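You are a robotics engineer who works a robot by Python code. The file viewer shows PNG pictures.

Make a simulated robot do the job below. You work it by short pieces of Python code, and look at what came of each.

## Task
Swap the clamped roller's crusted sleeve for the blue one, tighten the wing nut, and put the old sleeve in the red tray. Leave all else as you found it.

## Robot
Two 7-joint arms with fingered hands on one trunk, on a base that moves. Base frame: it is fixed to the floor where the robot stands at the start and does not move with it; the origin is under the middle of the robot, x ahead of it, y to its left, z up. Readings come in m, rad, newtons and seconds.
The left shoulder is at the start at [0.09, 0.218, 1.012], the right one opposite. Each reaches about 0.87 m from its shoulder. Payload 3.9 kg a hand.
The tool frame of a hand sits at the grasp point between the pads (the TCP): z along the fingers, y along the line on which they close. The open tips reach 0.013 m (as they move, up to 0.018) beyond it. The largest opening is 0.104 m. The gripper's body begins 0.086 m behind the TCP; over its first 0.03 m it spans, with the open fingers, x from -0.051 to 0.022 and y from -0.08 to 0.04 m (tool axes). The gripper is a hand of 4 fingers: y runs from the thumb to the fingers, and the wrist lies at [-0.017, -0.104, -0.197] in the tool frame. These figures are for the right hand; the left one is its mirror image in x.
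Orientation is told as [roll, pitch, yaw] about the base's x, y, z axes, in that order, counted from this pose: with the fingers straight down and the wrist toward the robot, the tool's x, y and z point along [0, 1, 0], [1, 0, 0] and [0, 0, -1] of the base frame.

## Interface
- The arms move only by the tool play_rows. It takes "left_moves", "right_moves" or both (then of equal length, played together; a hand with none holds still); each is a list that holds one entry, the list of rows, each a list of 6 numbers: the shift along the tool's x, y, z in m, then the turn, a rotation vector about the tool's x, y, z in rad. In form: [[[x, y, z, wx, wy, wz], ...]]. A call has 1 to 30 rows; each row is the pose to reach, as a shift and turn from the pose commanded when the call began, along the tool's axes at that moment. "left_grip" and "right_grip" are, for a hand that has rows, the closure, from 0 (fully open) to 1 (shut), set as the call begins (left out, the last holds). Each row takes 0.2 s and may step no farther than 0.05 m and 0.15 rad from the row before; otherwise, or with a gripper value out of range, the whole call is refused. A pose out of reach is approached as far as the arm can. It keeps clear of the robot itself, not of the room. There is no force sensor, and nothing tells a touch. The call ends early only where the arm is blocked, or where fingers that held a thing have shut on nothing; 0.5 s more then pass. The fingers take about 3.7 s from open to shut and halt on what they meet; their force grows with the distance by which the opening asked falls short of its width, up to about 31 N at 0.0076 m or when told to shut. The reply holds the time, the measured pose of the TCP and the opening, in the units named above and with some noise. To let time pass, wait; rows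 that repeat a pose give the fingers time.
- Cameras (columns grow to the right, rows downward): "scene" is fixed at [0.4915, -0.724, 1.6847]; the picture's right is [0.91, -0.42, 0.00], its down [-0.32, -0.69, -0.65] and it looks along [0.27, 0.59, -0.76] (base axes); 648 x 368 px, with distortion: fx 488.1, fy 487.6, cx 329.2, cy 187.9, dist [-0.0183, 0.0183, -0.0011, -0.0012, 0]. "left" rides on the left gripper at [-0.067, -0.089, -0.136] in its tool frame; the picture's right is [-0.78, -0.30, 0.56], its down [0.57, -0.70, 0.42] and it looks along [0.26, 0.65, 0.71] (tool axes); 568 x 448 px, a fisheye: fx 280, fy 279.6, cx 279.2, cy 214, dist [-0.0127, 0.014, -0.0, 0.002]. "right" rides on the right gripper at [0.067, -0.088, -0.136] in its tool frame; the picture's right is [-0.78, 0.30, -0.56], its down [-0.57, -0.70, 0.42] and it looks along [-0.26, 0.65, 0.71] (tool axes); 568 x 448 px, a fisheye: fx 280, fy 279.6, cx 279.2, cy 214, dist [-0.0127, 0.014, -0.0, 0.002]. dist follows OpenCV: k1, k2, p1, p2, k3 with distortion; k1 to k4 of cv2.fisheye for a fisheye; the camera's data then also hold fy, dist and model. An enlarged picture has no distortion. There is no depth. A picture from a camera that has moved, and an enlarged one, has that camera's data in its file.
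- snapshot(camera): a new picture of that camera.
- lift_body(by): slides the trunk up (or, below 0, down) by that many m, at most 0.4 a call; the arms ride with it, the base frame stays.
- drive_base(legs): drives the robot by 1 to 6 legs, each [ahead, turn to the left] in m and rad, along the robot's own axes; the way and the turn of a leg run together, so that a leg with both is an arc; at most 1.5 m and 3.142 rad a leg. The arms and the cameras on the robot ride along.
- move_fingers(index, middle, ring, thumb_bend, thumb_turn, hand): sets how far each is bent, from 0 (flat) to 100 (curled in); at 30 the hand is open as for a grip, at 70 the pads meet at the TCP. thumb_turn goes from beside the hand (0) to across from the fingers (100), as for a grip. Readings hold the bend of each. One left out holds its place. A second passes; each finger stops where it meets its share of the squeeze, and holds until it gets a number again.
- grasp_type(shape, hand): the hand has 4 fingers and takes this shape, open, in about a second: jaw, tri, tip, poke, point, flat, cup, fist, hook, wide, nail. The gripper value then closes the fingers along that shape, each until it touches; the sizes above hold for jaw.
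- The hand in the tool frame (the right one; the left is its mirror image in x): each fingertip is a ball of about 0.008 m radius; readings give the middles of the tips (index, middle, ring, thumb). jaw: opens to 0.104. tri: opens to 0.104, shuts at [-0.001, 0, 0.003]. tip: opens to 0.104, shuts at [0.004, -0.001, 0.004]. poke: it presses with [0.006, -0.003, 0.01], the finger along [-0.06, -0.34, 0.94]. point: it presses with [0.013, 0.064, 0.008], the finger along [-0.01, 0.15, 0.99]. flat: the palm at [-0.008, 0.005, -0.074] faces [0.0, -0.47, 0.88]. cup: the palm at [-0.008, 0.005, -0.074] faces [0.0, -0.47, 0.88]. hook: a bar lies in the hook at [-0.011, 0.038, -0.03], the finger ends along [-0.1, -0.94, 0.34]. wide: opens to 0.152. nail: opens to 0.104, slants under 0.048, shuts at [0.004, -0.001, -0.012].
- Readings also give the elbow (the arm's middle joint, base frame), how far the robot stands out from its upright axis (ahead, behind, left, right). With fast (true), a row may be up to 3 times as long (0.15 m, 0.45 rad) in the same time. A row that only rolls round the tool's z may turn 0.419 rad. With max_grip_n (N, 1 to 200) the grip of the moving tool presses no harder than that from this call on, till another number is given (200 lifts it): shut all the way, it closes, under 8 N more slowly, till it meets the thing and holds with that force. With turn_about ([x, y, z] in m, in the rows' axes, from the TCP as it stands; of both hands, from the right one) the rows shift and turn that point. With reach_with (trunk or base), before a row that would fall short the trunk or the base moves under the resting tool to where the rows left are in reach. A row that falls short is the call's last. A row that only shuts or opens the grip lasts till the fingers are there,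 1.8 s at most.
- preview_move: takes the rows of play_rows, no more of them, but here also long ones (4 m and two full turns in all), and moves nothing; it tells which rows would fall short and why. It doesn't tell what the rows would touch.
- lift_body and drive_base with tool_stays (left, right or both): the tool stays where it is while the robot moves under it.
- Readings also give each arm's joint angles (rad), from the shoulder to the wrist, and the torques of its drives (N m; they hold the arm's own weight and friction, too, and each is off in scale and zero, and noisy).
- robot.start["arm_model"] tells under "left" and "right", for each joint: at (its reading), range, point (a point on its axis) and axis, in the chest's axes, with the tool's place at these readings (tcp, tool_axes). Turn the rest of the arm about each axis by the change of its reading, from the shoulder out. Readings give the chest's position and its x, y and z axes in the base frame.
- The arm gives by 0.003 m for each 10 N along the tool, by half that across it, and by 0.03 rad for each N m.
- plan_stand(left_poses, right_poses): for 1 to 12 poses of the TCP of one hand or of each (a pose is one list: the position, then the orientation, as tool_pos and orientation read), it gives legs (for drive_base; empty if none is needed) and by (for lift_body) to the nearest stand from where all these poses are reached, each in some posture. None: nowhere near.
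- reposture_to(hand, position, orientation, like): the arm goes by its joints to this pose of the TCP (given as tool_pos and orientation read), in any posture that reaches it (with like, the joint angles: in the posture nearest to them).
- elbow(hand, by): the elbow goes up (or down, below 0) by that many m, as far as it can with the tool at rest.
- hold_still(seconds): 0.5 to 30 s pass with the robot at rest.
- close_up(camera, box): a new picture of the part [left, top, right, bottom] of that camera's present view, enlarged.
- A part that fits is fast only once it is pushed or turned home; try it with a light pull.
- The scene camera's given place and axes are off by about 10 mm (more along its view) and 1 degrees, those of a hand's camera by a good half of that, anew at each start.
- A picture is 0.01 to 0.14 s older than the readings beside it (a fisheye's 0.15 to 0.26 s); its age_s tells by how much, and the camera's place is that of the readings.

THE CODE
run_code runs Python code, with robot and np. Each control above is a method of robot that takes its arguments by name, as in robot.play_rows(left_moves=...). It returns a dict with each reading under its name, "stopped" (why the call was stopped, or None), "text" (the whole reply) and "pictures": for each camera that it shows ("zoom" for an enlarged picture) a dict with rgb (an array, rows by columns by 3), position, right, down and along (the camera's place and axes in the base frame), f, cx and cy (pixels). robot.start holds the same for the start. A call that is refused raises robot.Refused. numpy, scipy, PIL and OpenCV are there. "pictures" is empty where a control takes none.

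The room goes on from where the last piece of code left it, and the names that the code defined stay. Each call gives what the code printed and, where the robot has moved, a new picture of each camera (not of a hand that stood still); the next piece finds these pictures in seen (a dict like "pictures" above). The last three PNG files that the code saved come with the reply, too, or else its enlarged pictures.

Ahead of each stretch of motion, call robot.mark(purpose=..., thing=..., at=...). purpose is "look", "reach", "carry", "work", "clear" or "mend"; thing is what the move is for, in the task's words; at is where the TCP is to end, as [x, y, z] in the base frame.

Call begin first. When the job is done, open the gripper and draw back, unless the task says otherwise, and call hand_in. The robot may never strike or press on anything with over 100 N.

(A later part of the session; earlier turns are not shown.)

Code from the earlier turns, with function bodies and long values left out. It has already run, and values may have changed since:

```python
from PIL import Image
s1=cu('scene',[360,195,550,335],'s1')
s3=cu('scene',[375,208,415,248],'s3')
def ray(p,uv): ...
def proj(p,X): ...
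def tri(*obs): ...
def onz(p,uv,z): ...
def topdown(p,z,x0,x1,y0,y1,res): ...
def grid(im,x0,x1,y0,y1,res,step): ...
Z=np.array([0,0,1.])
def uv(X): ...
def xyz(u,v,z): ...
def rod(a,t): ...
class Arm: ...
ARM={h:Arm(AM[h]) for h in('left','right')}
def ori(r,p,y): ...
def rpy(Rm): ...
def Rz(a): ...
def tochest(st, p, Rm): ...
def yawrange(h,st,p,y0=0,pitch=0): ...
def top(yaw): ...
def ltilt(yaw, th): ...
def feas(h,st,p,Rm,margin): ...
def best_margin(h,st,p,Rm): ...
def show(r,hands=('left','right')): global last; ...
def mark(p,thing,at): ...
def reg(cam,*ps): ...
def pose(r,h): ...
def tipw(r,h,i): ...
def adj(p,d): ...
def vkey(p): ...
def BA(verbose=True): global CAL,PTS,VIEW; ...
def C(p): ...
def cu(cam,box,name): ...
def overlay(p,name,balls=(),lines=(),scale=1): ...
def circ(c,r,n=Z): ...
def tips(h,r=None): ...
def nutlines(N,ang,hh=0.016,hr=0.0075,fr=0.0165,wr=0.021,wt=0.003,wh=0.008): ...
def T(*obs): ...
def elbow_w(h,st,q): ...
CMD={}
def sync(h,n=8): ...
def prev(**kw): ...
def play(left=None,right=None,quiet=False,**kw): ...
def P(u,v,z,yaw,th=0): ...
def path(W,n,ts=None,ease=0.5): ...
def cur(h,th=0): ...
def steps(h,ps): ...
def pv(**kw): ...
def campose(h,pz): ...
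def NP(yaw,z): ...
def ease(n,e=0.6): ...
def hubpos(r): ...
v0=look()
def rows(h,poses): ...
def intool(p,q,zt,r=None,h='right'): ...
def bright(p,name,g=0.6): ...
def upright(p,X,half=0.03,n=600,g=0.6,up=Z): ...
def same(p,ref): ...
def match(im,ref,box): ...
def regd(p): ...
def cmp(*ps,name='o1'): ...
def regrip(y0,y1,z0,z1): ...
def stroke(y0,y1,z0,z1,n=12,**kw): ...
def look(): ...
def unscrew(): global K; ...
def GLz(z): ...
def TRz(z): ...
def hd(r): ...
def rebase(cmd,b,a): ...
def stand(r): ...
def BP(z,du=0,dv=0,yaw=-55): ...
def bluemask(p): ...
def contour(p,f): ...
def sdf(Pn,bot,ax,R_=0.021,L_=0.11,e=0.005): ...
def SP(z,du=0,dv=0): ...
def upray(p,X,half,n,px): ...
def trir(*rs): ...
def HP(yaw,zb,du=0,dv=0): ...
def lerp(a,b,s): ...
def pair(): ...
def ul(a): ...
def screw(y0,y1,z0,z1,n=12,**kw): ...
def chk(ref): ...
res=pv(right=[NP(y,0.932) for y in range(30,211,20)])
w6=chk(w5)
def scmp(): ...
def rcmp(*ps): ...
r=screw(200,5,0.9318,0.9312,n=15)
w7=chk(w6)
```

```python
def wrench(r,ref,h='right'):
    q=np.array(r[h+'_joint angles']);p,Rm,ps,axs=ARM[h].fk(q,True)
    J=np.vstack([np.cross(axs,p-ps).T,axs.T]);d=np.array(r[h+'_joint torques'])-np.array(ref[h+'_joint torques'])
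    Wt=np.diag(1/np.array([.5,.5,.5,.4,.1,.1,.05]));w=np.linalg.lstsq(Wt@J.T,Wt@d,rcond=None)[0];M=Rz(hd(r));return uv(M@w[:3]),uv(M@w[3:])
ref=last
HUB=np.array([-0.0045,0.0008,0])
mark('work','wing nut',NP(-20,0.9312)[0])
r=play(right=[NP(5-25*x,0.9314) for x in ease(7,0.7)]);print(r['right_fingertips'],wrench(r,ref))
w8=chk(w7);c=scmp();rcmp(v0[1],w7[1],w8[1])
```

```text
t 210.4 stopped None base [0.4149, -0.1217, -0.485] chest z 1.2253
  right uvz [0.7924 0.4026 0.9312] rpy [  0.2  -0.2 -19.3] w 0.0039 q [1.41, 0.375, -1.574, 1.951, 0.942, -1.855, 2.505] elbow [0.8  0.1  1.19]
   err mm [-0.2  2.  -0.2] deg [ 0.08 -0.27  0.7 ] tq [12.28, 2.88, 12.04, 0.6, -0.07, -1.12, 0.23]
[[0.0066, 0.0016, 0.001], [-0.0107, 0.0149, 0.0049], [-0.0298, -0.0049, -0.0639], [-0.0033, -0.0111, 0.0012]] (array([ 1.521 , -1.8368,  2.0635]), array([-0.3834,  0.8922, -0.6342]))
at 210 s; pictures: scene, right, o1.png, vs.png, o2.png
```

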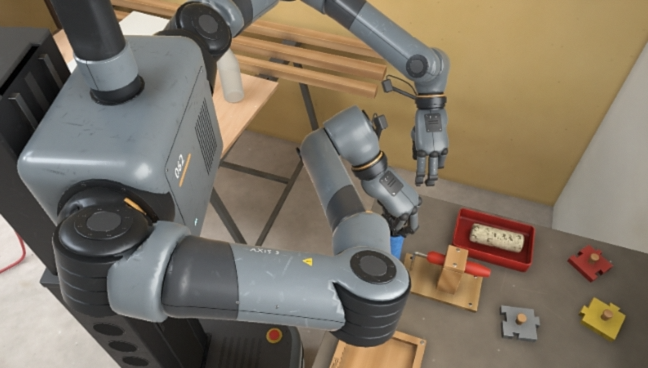

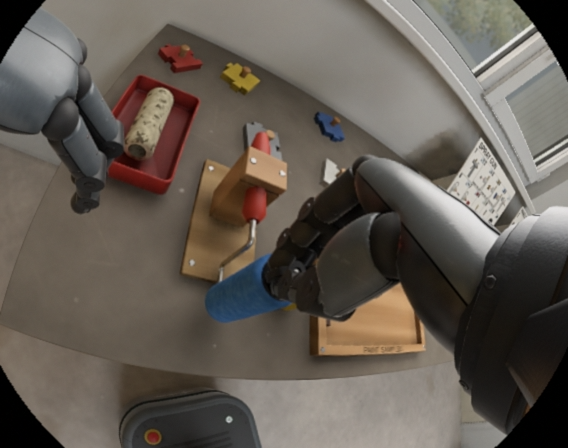

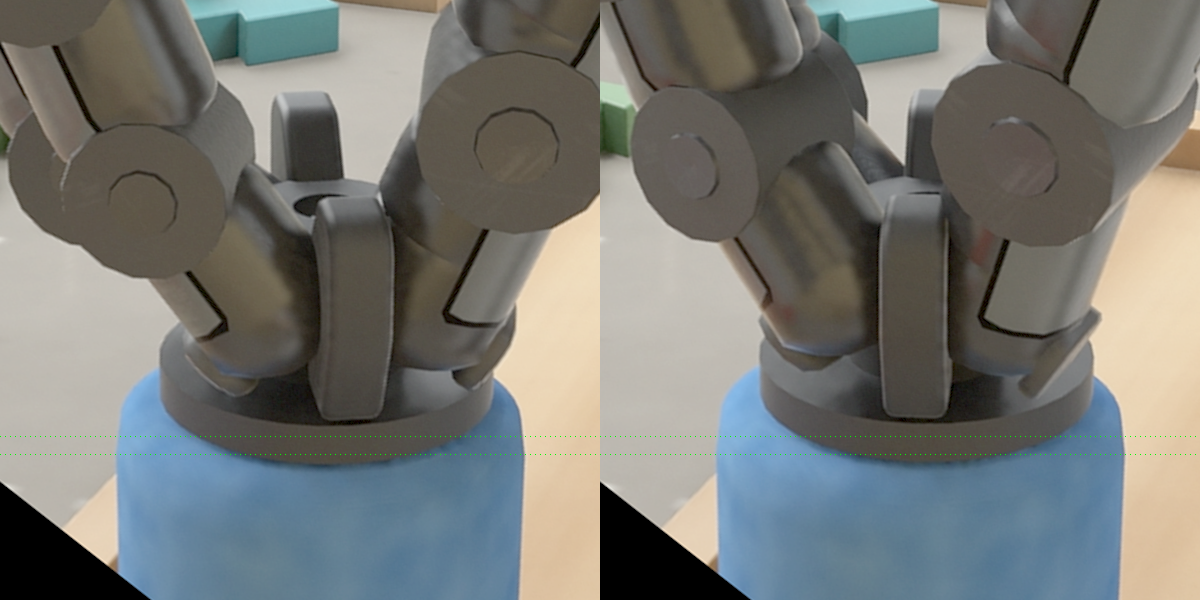

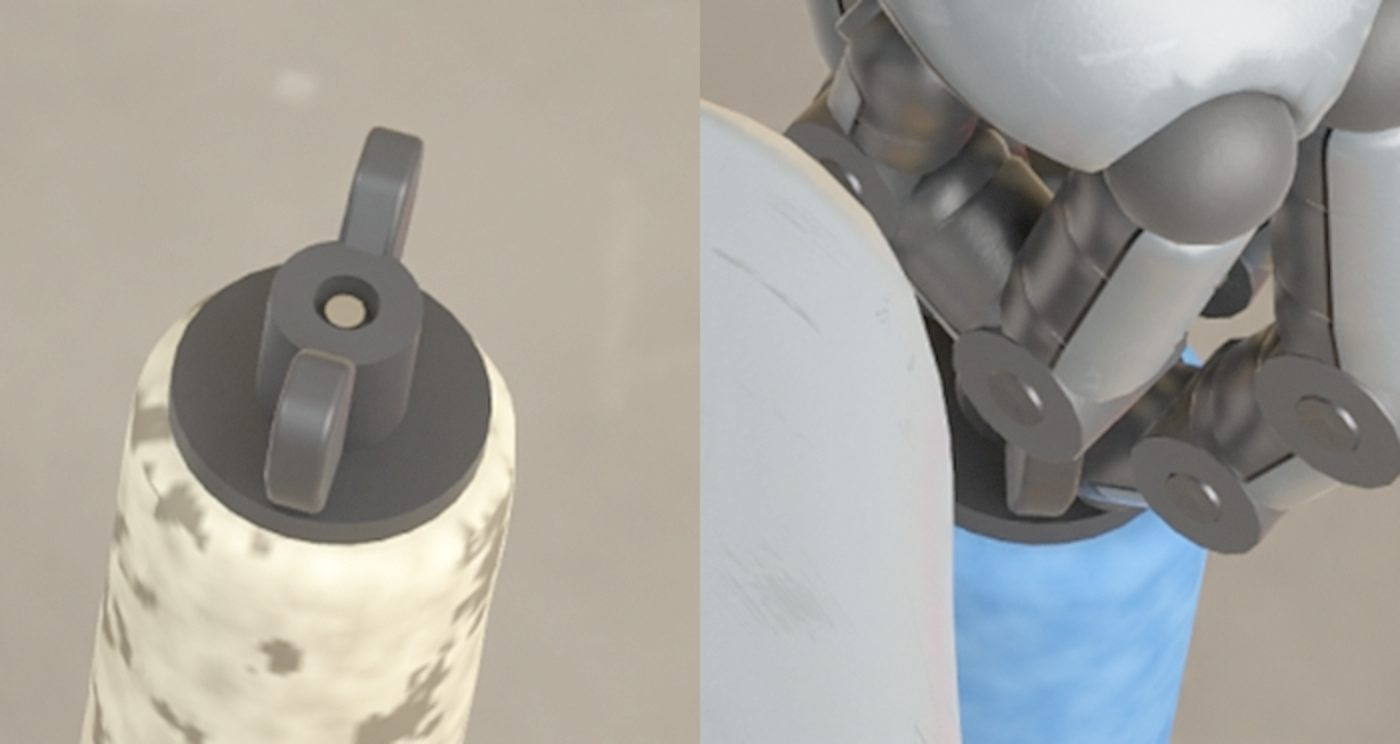

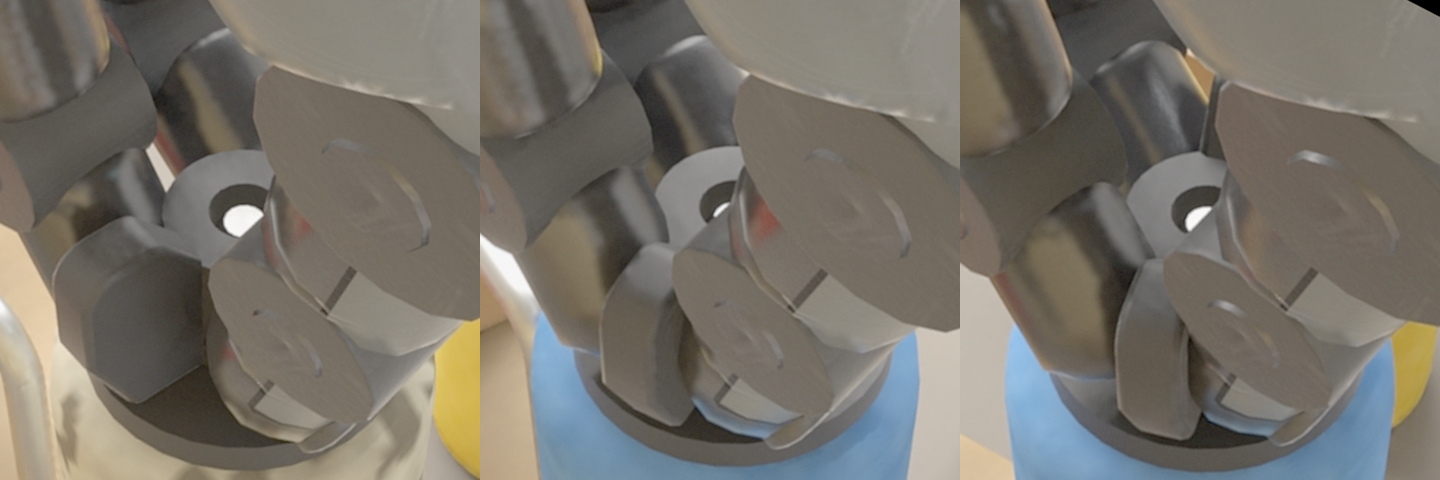

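```python
HUB=np.array([-0.0055,0.001,0])
mark('work','wing nut',NP(-33,0.9312)[0])
r=play(right=[NP(-20-13*x,0.9312) for x in (0.12,0.4,0.7,0.9,0.98,1.0)]);print(r['right_fingertips'],wrench(r,ref))
w9=chk(w8);rcmp(w7[1],w8[1],w9[1])
```

```text
t 212.1 stopped None base [0.4149, -0.1217, -0.485] chest z 1.227
  right uvz [0.7942 0.405  0.9327] rpy [  1.   -0.3 -31.1] w 0.0034 q [1.553, 0.325, -1.639, 1.88, 1.166, -1.817, 2.73] elbow [0.8  0.12 1.23]
   err mm [0.3 3.8 1.5] deg [ 0.64 -0.81  1.9 ] tq [12.08, 4.78, 11.6, -0.12, 0.97, -1.37, 0.43]
[[0.0071, -0.0009, 0.0014], [-0.0106, 0.0156, 0.0052], [-0.0298, -0.0049, -0.0639], [-0.0073, -0.0117, 0.0019]] (array([ 3.1081, -4.7262,  4.1975]), array([-0.2872,  1.9419, -1.2962]))
at 212 s; pictures: scene, right, o1.png, o2.png
```

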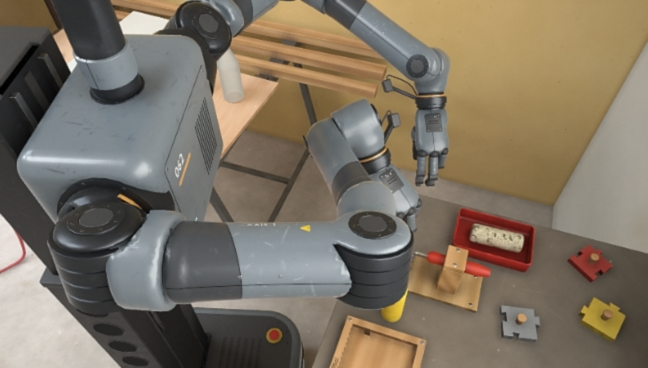

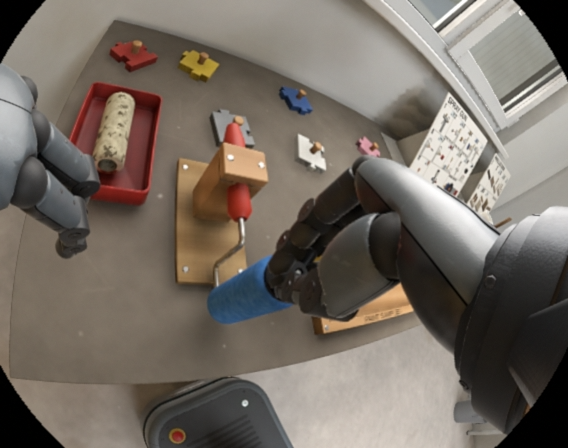

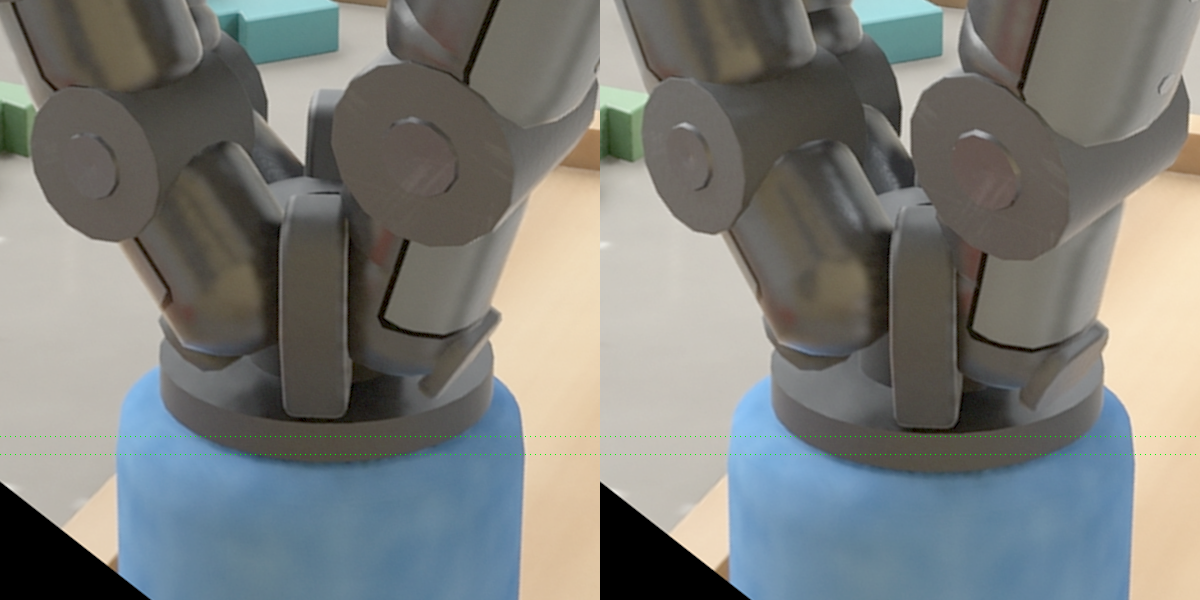

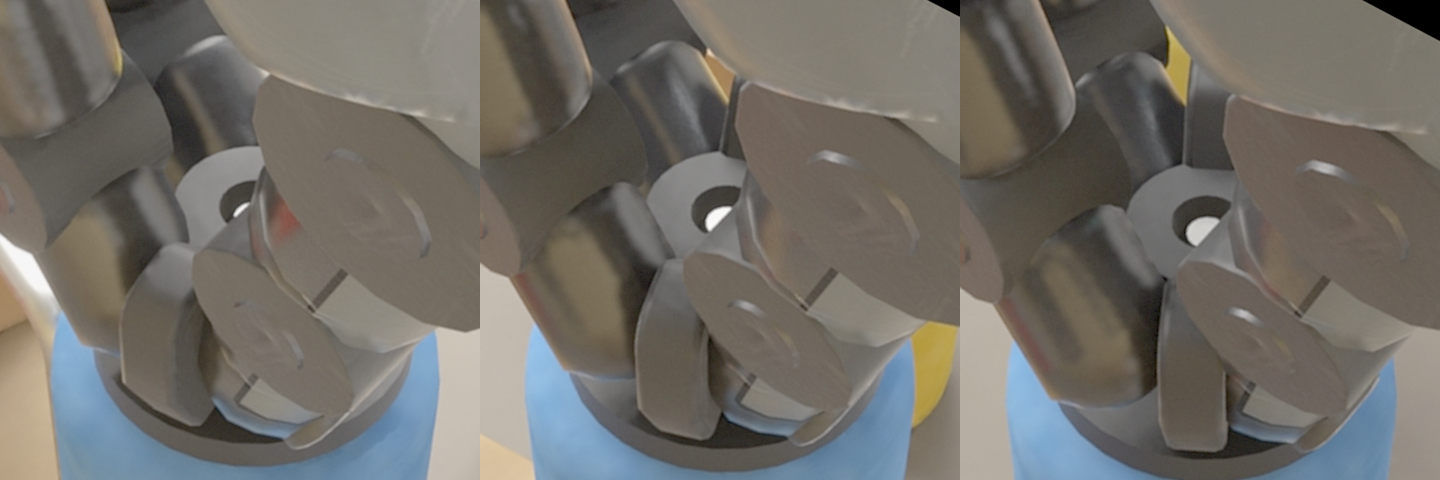

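```python
c0=cur('right');RE=[.76,.10,1.08,20,0];LE=[.76,.64,1.0,-66,0]
Rp=[CMD['right']]+[P(c0[0],c0[1],z,-33,0) for z in(0.937,0.952,0.974)]+path([[c0[0],c0[1],.974,-33,0],[.79,.35,1.03,-24,0],RE],11,ts=[0,0.22,1],ease=0.3)
Lp=[CMD['left']]*4+path([cur('left'),LE],11,ease=0.7)
res=pv(left=Lp,right=Rp);print(res,steps('right',Rp))
if isinstance(res,str):
    mark('clear','wing nut',xyz(*RE[:3]))
    r=play(left=Lp,right=Rp,left_grip=0.0,right_grip=0.0)
    c=scmp()
    f1=cu('scene',[360,195,550,335],'f1');Image.fromarray(np.vstack([s1['rgb'],f1['rgb']])).save('f1.png')
    q=proj(campose('left',pose(r,'left')),PTS['tip']-0.06*Z);f2=cu('left',[q[0]-65,max(0,q[1]-65),q[0]+65,q[1]+65],'f2')
```

```text
{'right hand would fall short': 'row 10, 11, 12, 13, 14, 15 (row 10: joint 4 at its end (1 is at the shoulder); short by 0.034 m and 0.105 rad; the last pose is in reach with the trunk moved by -0.1 m; with reach_with the robot looks for a place from which the rows are in reach)'} (np.float64(0.03725798378091101), 0.11126916124767827)
at 212 s; pictures: scene
```

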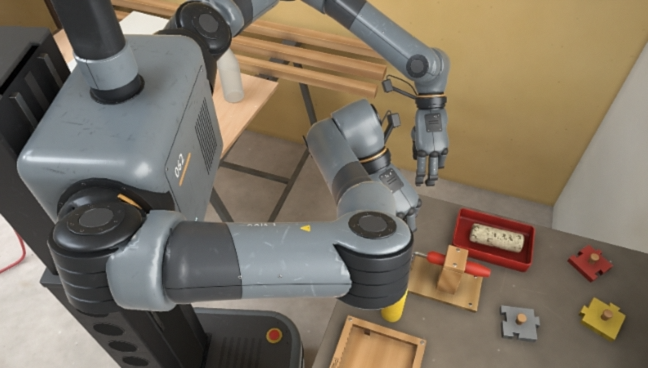

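```python
for RE in([.86,.15,1.05,15,0],[.88,.18,1.04,10,0]):
    Rp=[CMD['right']]+[P(c0[0],c0[1],z,-33,0) for z in(0.937,0.952,0.974)]+path([[c0[0],c0[1],.974,-33,0],[.81,.355,1.02,-24,0],RE],11,ts=[0,0.24,1],ease=0.3)
    res=pv(left=Lp,right=Rp);print(res,steps('right',Rp))
    if isinstance(res,str):break
if isinstance(res,str):
    mark('clear','wing nut',xyz(*RE[:3]))
    r=play(left=Lp,right=Rp,left_grip=0.0,right_grip=0.0)
    c=scmp()
    f1=cu('scene',[360,195,550,335],'f1');Image.fromarray(np.vstack([s1['rgb'],f1['rgb']])).save('f1.png')
    q=proj(campose('left',pose(r,'left')),PTS['tip']-0.06*Z);f2=cu('left',[q[0]-65,max(0,q[1]-65),q[0]+65,q[1]+65],'f2')
```

```text
{'right hand would fall short': 'row 13, 14, 15 (row 13: joint 4, 6 at its end (1 is at the shoulder); short by 0.027 m and 0.087 rad; another posture of the arm reaches the last pose; with reach_with the robot looks for a place from which the rows are in reach)'} (np.float64(0.03160688829060374), 0.10080210502295701)
every row is in reach
left fingertips at the last pose, as now bent (base frame) (np.float64(0.0282571592144374), 0.08839525215442631)
t 217.6 stopped None base [0.4149, -0.1216, -0.485] chest z 1.225
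  left uvz [0.7611 0.6378 0.9997] rpy [  0.4   0.1 -65.8] w 0.1038 q [0.941, 1.679, -1.014, 1.92, 2.299, -1.072, -1.157] elbow [0.39 0.73 1.28]
  right uvz [0.8813 0.18   1.0418] rpy [ 0.5 -0.1 10.3] w 0.1038 q [0.466, 0.993, -0.546, 2.51, 0.592, -1.756, 1.22] elbow [ 0.71 -0.16  1.09]
   err mm [ 1.1 -2.2 -0.3] deg [ 0.22 -0.34  0.18] tq [11.15, 8.82, 8.44, -0.85, -0.02, 0.18, 0.03]
   err mm [ 1.3 -0.   1.8] deg [0.46 0.02 0.27] tq [9.76, 5.51, 10.09, 1.6, -1.47, 0.27, 0.03]
at 218 s; pictures: scene, right, left, vs.png, f1.png, f2.png
```

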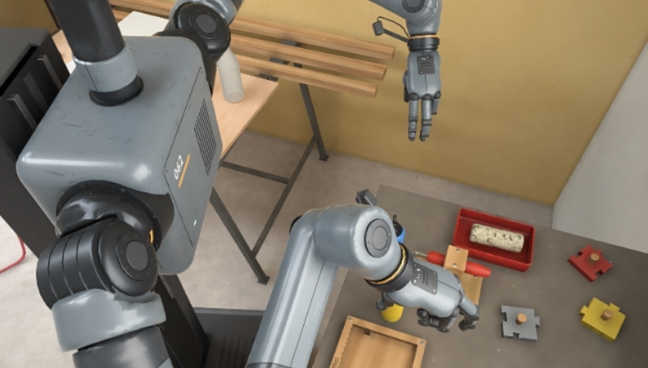

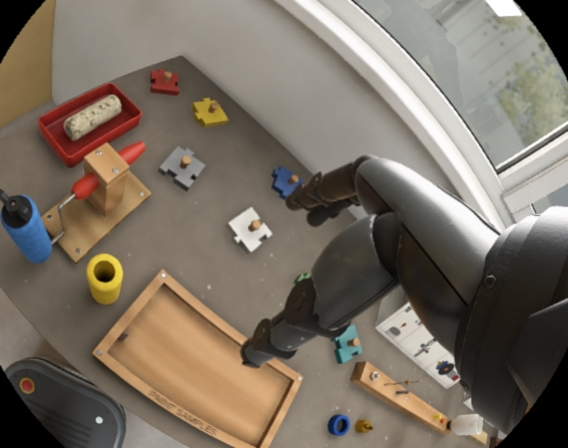

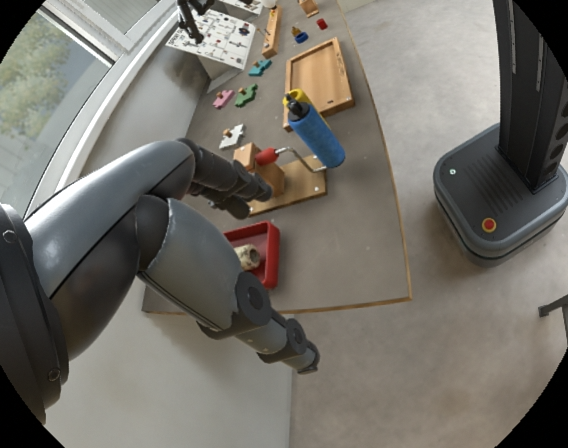

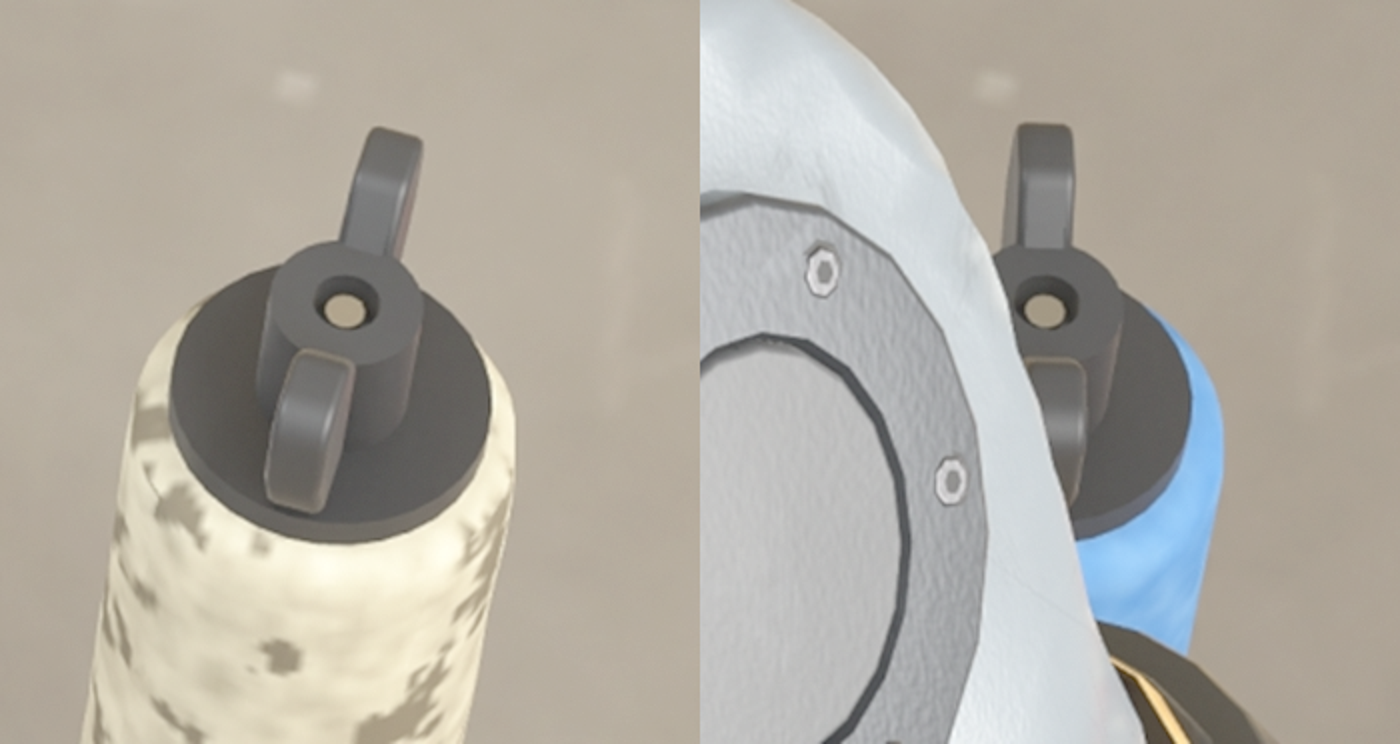

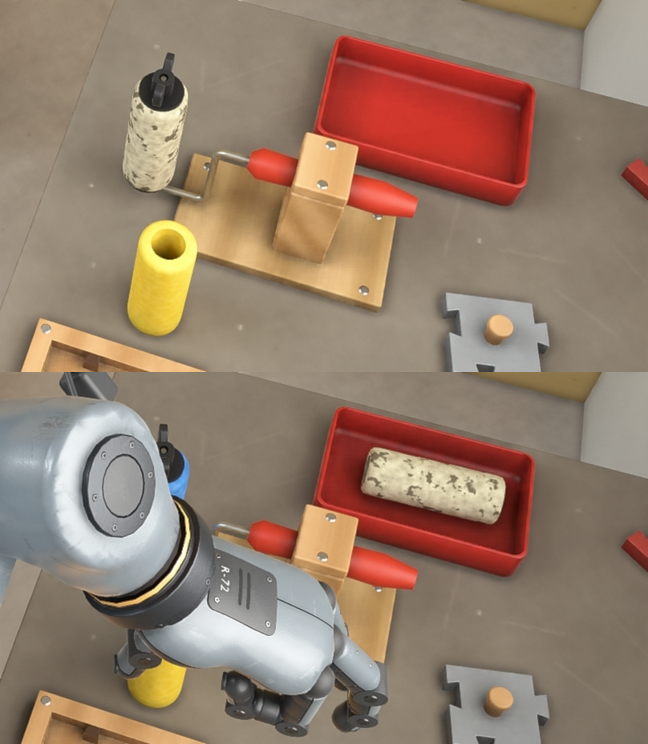

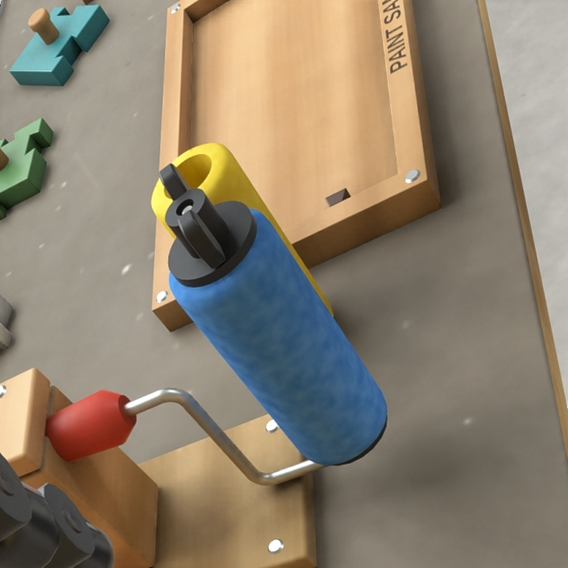

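Request:
hand_in()

```text
Handed in.
```

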